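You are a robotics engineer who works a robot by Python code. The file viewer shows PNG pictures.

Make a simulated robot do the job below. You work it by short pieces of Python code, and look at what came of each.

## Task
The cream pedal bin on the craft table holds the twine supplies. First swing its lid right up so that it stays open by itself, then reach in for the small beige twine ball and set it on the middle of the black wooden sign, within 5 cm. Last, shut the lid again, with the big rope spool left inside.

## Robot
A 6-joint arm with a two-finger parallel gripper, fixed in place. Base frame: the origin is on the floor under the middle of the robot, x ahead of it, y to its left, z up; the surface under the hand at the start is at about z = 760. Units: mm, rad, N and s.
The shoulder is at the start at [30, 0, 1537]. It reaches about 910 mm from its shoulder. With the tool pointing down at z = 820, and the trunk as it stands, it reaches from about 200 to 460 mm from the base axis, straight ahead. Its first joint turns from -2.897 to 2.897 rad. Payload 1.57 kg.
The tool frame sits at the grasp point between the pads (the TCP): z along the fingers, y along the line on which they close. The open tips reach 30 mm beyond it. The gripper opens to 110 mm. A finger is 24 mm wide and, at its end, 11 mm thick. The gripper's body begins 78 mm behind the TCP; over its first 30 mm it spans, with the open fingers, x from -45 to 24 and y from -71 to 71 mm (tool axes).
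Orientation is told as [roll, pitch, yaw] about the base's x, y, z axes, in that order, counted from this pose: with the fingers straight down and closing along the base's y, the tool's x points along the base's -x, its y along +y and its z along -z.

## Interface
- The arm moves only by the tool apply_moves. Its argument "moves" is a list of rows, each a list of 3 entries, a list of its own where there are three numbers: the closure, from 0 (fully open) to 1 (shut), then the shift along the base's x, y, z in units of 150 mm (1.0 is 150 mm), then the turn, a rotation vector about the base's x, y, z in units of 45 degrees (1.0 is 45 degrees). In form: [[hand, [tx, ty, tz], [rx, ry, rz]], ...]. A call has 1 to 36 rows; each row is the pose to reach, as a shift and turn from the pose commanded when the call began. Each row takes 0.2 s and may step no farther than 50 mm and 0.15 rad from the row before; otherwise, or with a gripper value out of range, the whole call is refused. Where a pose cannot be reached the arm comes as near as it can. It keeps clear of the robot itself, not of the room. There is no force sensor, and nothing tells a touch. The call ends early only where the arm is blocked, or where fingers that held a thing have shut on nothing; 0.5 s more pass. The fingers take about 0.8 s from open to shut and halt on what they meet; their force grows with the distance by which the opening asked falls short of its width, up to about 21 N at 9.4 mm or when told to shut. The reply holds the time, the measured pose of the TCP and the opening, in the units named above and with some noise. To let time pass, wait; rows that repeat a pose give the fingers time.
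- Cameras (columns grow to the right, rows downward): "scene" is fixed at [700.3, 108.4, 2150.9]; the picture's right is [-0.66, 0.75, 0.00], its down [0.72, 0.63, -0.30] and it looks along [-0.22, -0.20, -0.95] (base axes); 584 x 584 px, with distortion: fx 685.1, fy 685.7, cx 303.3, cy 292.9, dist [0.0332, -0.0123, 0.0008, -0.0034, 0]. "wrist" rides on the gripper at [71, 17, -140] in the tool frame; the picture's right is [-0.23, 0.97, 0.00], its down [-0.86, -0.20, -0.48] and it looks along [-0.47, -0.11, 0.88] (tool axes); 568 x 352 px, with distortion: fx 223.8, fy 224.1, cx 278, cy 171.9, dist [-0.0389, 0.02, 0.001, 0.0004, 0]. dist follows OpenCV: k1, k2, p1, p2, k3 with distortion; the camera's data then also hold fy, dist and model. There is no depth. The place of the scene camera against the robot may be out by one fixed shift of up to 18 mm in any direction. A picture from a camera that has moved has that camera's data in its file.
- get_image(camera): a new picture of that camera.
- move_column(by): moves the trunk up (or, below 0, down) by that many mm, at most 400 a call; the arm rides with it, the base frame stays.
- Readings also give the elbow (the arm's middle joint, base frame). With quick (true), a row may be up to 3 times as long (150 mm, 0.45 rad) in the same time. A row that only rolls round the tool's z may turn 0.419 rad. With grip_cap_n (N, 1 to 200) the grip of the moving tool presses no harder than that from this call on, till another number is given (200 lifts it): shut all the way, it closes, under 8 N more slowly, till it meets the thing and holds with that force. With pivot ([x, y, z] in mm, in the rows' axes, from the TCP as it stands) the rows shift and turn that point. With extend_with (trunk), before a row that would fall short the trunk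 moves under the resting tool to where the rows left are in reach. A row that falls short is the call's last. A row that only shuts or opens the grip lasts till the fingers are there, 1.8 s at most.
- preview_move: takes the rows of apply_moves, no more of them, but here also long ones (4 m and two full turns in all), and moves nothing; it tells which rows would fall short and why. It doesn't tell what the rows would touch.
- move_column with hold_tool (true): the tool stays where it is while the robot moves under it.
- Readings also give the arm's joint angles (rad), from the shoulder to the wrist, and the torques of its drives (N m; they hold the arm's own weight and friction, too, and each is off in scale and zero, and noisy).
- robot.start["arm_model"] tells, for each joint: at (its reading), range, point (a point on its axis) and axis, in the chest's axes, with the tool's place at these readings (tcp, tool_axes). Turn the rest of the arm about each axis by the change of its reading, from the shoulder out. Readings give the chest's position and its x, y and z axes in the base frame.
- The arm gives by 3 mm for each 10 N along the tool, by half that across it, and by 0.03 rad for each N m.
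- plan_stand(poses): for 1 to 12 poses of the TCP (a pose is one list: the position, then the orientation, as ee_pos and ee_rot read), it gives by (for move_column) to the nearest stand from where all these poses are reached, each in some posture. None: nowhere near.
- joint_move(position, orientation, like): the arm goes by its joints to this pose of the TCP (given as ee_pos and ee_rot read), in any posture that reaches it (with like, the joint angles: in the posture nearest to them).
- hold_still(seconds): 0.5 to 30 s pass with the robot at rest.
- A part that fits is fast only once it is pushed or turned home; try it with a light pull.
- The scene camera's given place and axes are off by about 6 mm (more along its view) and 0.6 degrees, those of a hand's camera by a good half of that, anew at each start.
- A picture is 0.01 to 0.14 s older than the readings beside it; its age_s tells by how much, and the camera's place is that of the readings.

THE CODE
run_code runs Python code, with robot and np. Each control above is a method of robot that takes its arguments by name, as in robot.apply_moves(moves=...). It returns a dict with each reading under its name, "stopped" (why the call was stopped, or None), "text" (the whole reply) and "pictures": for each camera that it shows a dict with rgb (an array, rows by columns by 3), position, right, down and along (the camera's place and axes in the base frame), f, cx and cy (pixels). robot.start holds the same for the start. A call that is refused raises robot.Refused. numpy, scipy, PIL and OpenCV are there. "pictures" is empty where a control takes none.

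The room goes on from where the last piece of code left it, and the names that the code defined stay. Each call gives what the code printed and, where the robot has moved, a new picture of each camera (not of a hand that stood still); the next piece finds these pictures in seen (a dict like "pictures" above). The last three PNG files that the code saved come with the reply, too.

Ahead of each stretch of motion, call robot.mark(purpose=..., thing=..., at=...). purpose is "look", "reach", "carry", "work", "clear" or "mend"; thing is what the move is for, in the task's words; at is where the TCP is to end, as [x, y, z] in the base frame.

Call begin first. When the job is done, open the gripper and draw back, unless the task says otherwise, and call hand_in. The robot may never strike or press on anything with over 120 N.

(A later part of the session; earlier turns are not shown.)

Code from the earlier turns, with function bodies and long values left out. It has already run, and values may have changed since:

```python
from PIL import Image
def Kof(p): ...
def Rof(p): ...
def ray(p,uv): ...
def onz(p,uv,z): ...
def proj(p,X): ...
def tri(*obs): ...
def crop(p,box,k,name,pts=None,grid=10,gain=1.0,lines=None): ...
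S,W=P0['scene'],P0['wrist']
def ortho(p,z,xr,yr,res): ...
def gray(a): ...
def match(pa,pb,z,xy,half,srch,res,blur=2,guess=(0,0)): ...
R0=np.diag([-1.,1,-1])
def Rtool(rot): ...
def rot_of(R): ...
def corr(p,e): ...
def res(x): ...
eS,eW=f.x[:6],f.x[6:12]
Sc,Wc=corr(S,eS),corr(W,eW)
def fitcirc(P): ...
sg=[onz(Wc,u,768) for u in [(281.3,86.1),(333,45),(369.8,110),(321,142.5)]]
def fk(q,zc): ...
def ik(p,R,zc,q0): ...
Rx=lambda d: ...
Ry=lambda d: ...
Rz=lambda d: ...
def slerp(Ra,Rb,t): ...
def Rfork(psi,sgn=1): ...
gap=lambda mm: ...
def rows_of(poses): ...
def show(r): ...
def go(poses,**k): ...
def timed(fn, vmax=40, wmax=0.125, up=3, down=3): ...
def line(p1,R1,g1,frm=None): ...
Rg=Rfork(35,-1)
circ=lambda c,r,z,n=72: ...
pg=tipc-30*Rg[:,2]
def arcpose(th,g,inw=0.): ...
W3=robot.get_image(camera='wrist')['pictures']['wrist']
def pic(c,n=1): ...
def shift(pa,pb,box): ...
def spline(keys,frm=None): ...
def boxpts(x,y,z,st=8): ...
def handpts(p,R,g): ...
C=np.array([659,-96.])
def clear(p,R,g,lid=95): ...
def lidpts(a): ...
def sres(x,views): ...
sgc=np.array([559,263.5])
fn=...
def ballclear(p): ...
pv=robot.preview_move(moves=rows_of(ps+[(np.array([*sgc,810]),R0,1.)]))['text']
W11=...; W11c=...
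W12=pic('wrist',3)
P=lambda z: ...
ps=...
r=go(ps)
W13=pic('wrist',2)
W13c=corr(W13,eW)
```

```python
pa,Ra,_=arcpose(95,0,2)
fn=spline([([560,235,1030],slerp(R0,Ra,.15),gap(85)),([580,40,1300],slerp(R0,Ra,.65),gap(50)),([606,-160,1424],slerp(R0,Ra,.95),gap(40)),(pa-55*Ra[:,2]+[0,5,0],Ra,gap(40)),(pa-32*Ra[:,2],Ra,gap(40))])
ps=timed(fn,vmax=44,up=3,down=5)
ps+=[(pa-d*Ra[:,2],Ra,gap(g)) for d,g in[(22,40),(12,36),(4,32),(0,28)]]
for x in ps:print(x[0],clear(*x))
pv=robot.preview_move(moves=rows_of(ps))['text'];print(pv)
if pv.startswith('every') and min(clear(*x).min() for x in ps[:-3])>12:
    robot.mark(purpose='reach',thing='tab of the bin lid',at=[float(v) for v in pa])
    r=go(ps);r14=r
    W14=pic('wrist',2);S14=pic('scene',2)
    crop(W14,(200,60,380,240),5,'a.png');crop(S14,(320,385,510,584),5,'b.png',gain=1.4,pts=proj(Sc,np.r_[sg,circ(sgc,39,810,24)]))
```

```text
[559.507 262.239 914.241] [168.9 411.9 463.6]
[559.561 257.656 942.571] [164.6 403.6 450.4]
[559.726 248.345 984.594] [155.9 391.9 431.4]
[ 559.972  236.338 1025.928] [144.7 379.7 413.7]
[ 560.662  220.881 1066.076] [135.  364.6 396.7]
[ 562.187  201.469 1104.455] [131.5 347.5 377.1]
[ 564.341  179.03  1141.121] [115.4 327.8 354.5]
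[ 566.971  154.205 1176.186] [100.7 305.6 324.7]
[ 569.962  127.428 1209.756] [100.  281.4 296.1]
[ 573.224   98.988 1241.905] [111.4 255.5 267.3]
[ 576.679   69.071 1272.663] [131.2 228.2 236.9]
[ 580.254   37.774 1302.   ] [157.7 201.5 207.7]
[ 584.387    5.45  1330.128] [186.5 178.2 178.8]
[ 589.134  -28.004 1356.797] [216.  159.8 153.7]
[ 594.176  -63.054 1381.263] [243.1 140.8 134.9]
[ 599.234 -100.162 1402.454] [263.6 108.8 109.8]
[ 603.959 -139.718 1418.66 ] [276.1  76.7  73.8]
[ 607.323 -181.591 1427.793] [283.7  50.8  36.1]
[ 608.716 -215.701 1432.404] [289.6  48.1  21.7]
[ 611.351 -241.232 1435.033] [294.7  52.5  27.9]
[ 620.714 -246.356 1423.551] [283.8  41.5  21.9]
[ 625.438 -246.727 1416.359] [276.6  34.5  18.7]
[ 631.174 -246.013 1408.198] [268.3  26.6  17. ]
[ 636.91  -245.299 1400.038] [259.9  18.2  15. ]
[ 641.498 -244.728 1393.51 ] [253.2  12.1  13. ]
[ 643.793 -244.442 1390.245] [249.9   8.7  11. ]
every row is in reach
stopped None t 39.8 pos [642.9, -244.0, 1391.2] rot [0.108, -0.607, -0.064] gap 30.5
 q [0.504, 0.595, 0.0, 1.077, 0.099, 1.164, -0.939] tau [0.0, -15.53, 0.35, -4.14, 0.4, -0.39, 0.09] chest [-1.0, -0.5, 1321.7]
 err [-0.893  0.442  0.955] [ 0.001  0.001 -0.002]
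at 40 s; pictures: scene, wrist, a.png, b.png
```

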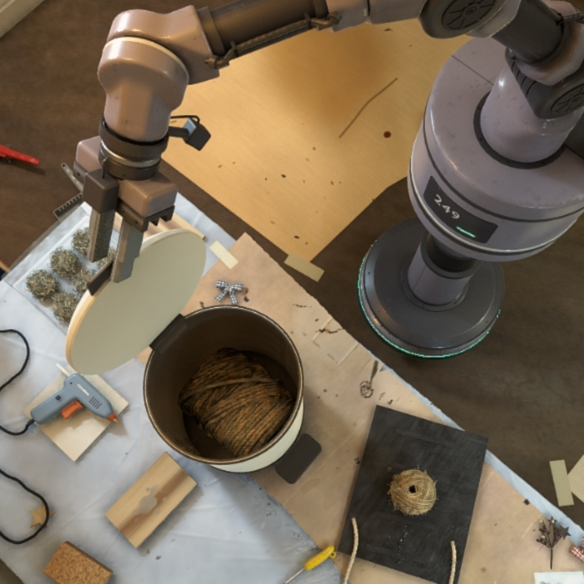

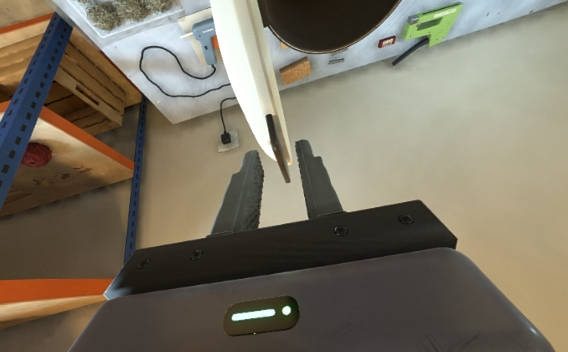

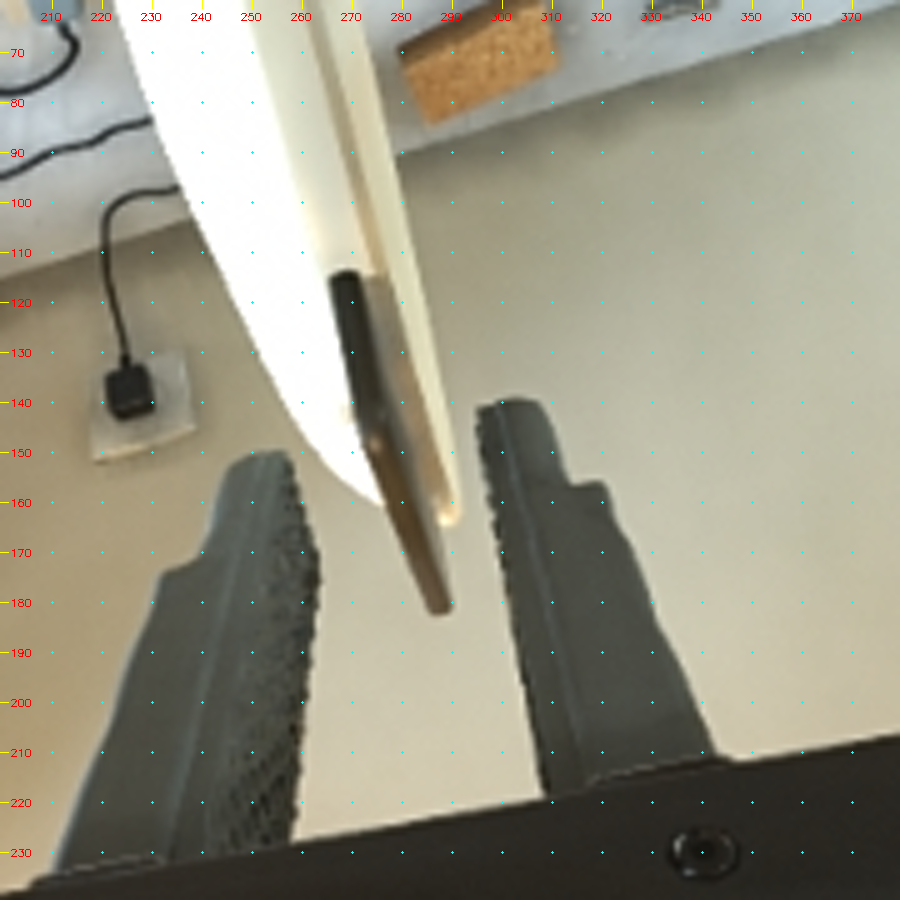

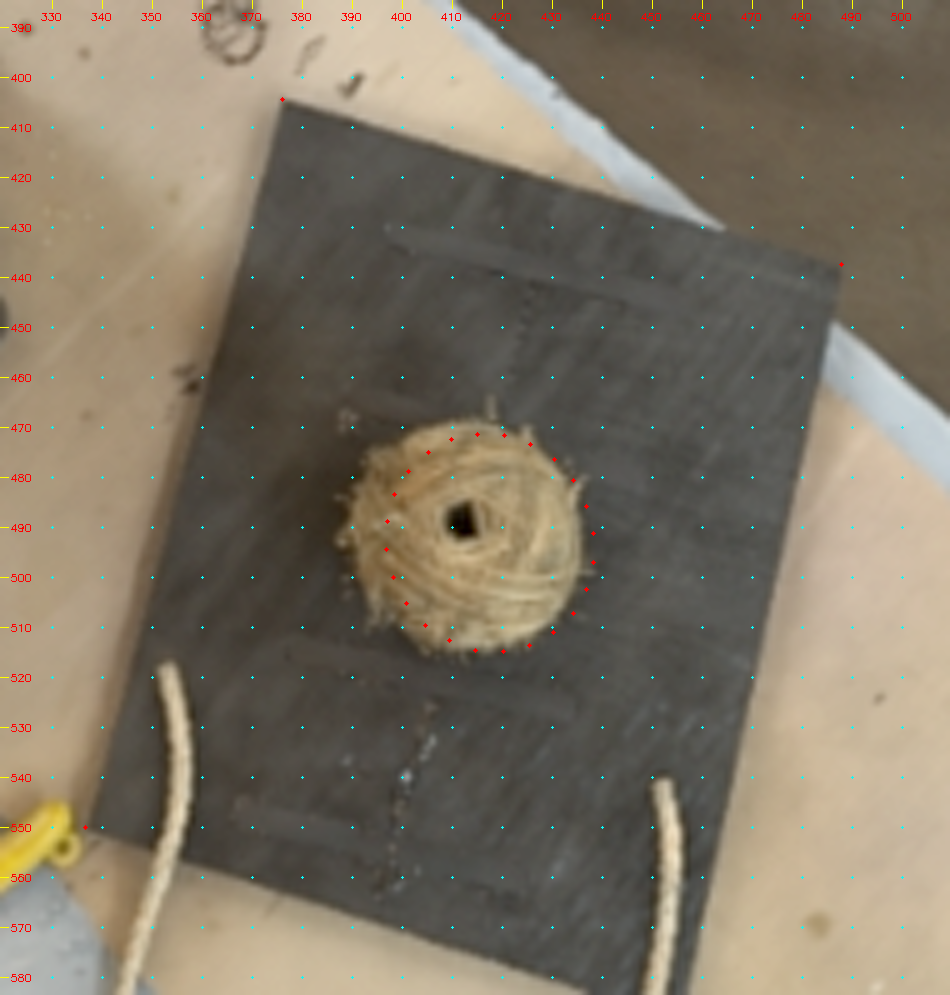

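```python
def cl(u):
    th=95-95.3*u
    return arcpose(th,gap(22),float(np.interp(th,[0,8,20,95],[0,0,1.5,2])))
ps=timed(cl,vmax=27,wmax=.09,up=3,down=6);print(len(ps))
robot.mark(purpose='work',thing='lid of the cream pedal bin',at=[float(v) for v in ps[-1][0]])
r=go(ps);r15=r
W15=pic('wrist',2);S15=pic('scene',2)
crop(W15,(200,0,380,240),5,'a.png');crop(W3,(200,0,380,240),5,'b.png')
print(shift(S,S15,(130,290,240,470)))
```

```text
22
stopped None t 44.7 pos [643.7, 67.5, 1113.4] rot [-1.577, 0.001, 0.607] gap 21.7
 q [-0.513, 1.354, 0.0, 1.22, -2.238, 1.845, 0.422] tau [0.9, -17.75, 0.37, -2.2, -0.9, 0.25, 0.15] chest [-1.4, -0.3, 1321.8]
 err [-0.093  1.914  0.88 ] [-0.    -0.003 -0.004]
(array([ 0.059, -0.249], dtype=float32), 0.995)
at 45 s; pictures: scene, wrist, a.png, b.png
```

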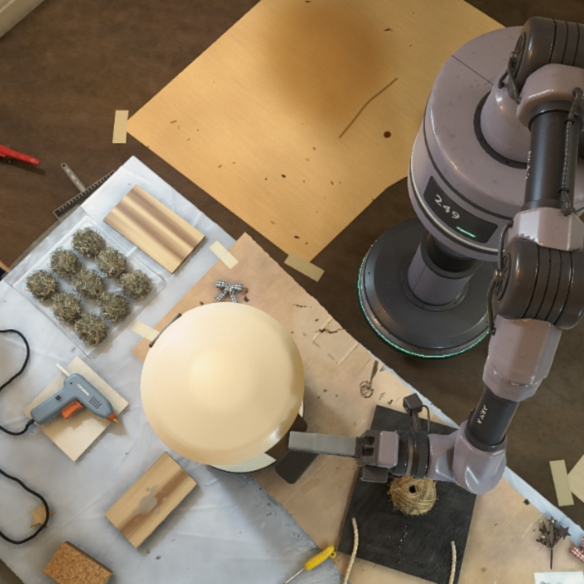

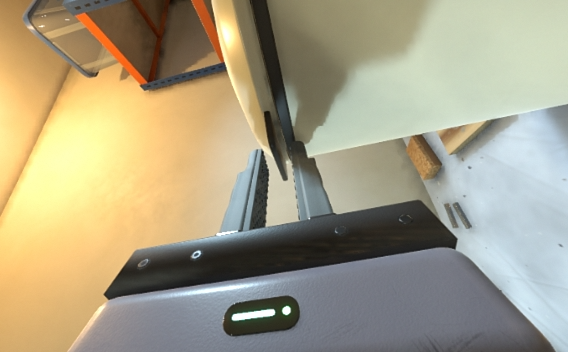

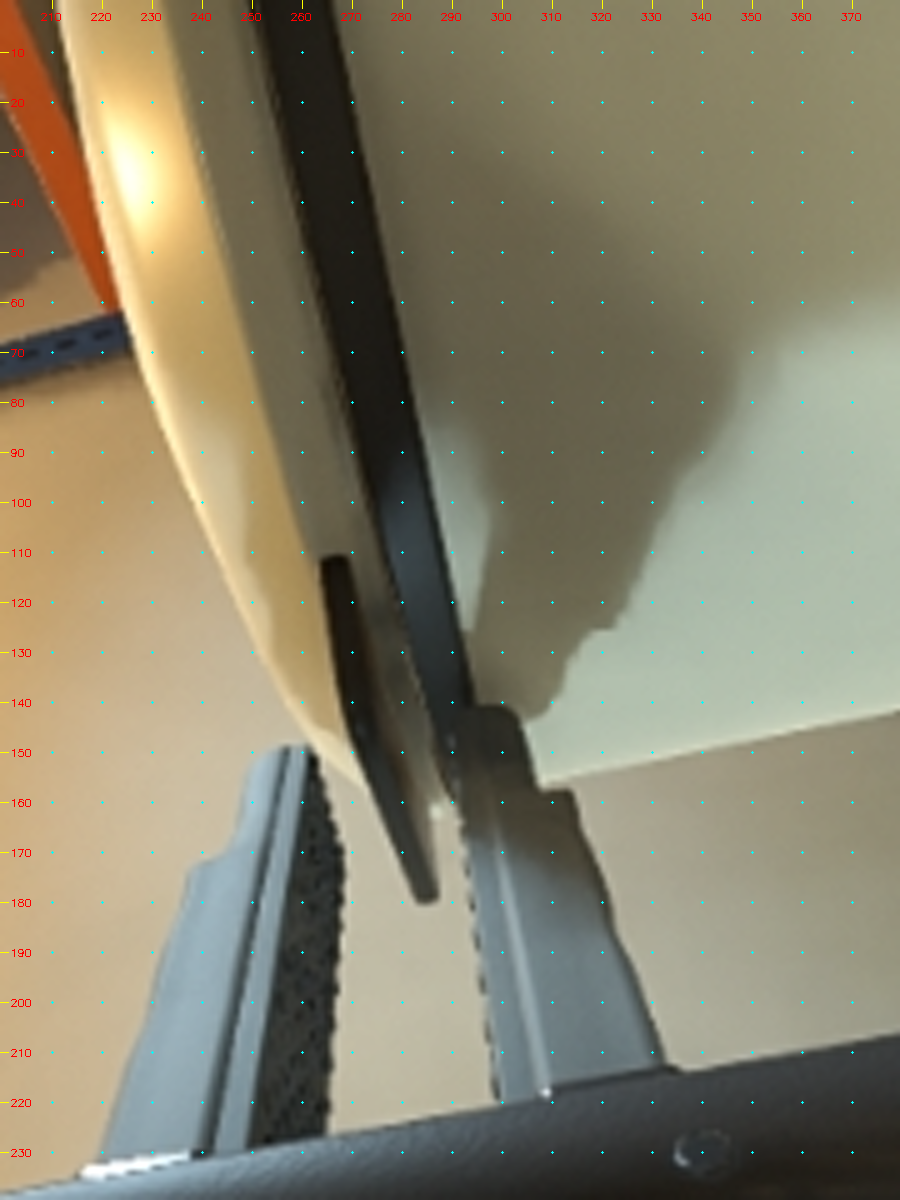

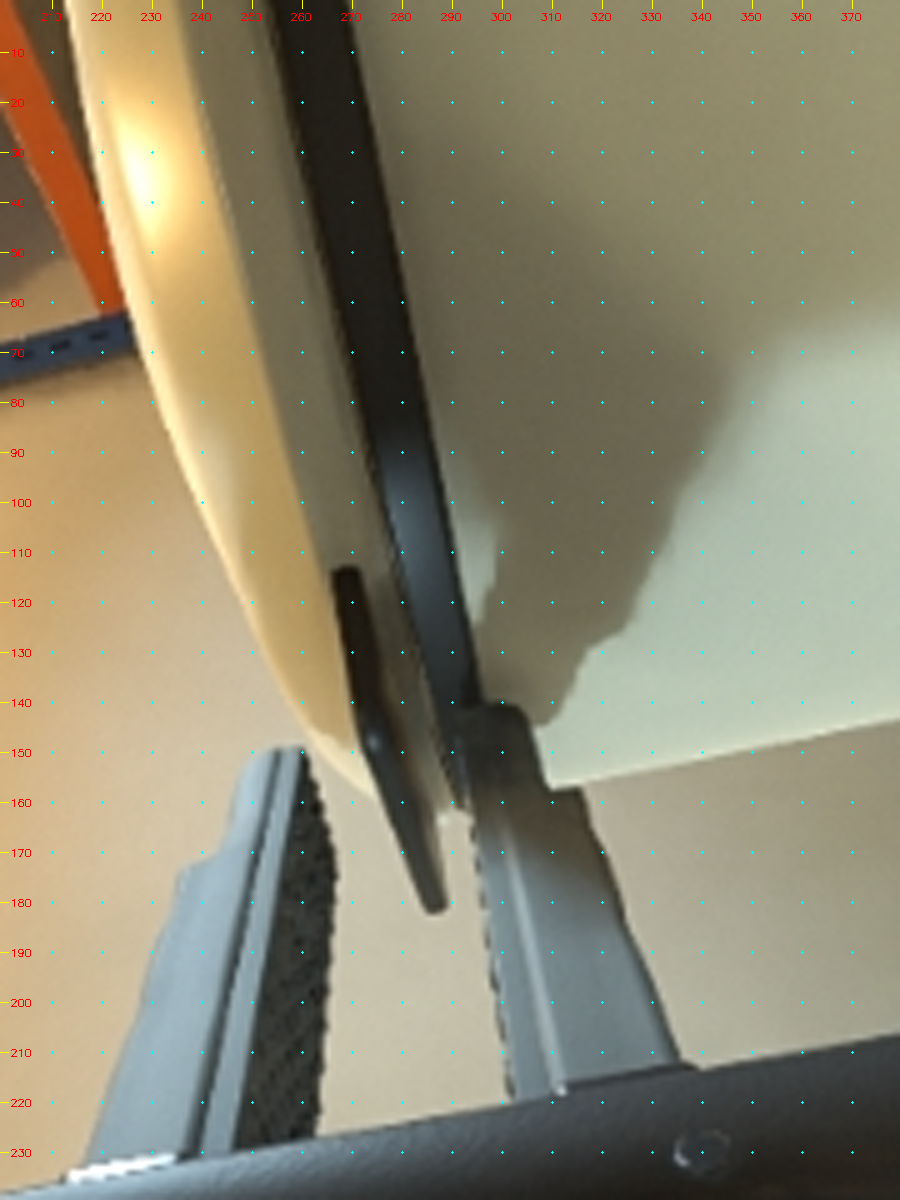

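```python
pe=pg-140*Rg[:,2]+[0,0,70]
fn=spline([(pg-50*Rg[:,2],Rg,gap(65)),(pe,Rg,0.)])
ps=timed(fn,vmax=32,up=3,down=3)
pv=robot.preview_move(moves=rows_of(ps))['text'];print(pv,[clear(*x,lid=0) for x in ps[:4]])
if pv.startswith('every'):
    robot.mark(purpose='clear',thing='lid of the cream pedal bin',at=[float(v) for v in pe])
    r=go(ps)
SE=pic('scene',2)
print('lid',shift(S,SE,(130,290,310,470)),'ball',shift(S14,SE,(385,465,440,520)),'off centre',np.linalg.norm(onz(Sc,(413,492),810)[:2]-np.mean(sg,0)[:2]))
Image.fromarray(np.hstack([S['rgb'],SE['rgb']])).resize((1752,876),Image.LANCZOS).save('a.png')
```

```text
every row is in reach [array([11.3, 15.7, 11.1]), array([27.9, 34.5, 21.1]), array([53.5, 62.5, 43.4]), array([78. , 84.7, 61.9])]
stopped None t 46.8 pos [562.6, 180.9, 1183.5] rot [-1.569, 0.0, 0.614] gap 109.1
 q [-0.77, 1.178, 0.0, 1.335, -2.129, 2.044, 0.262] tau [0.7, -17.02, 0.24, -2.79, -0.93, 0.23, 0.04] chest [-1.2, -0.3, 1321.7]
 err [-0.892  0.644 -0.5  ] [0.001 0.001 0.003]
lid (array([-0.087, -0.285], dtype=float32), 0.989) ball (array([0.015, 0.019], dtype=float32), 1.0) off centre 8.38124954886095
at 47 s; pictures: scene, wrist, a.png
```

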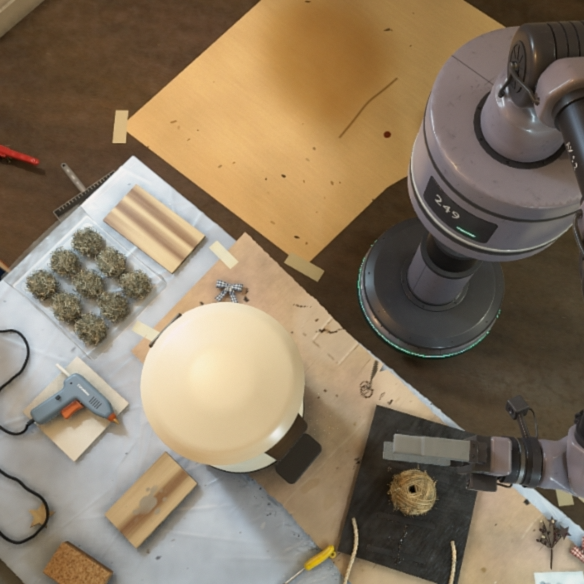

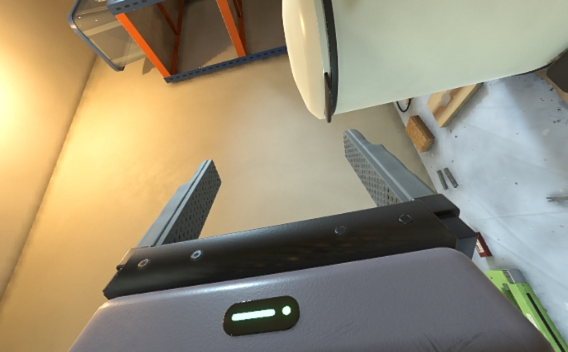

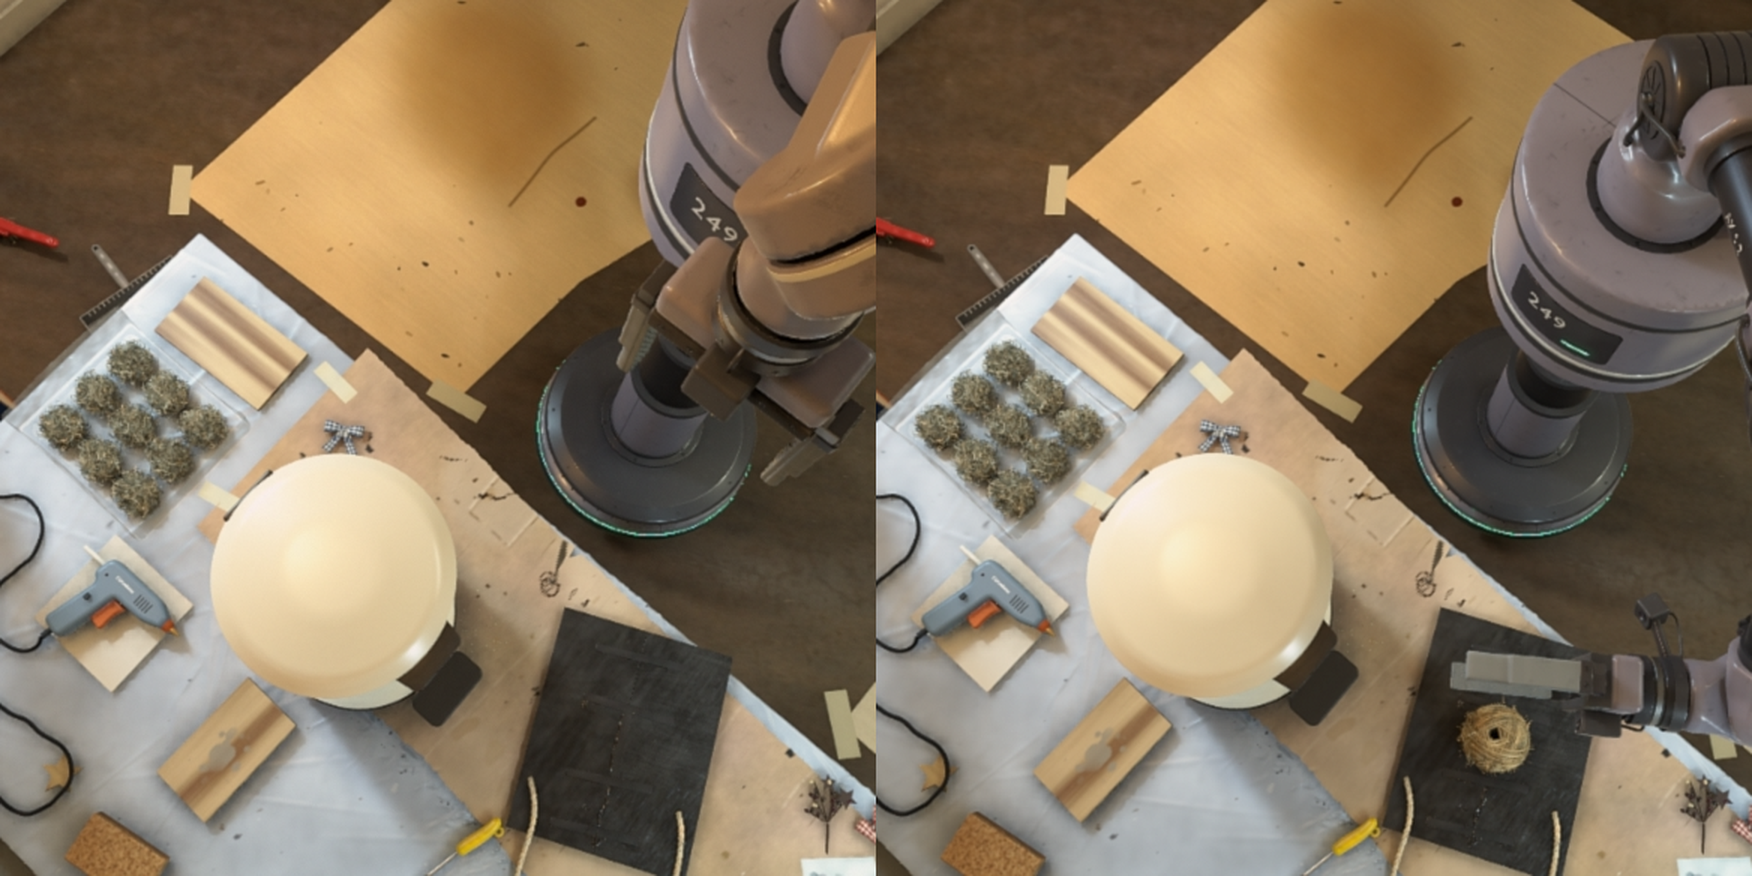

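Request:
hand_in()

```text
Handed in.
```

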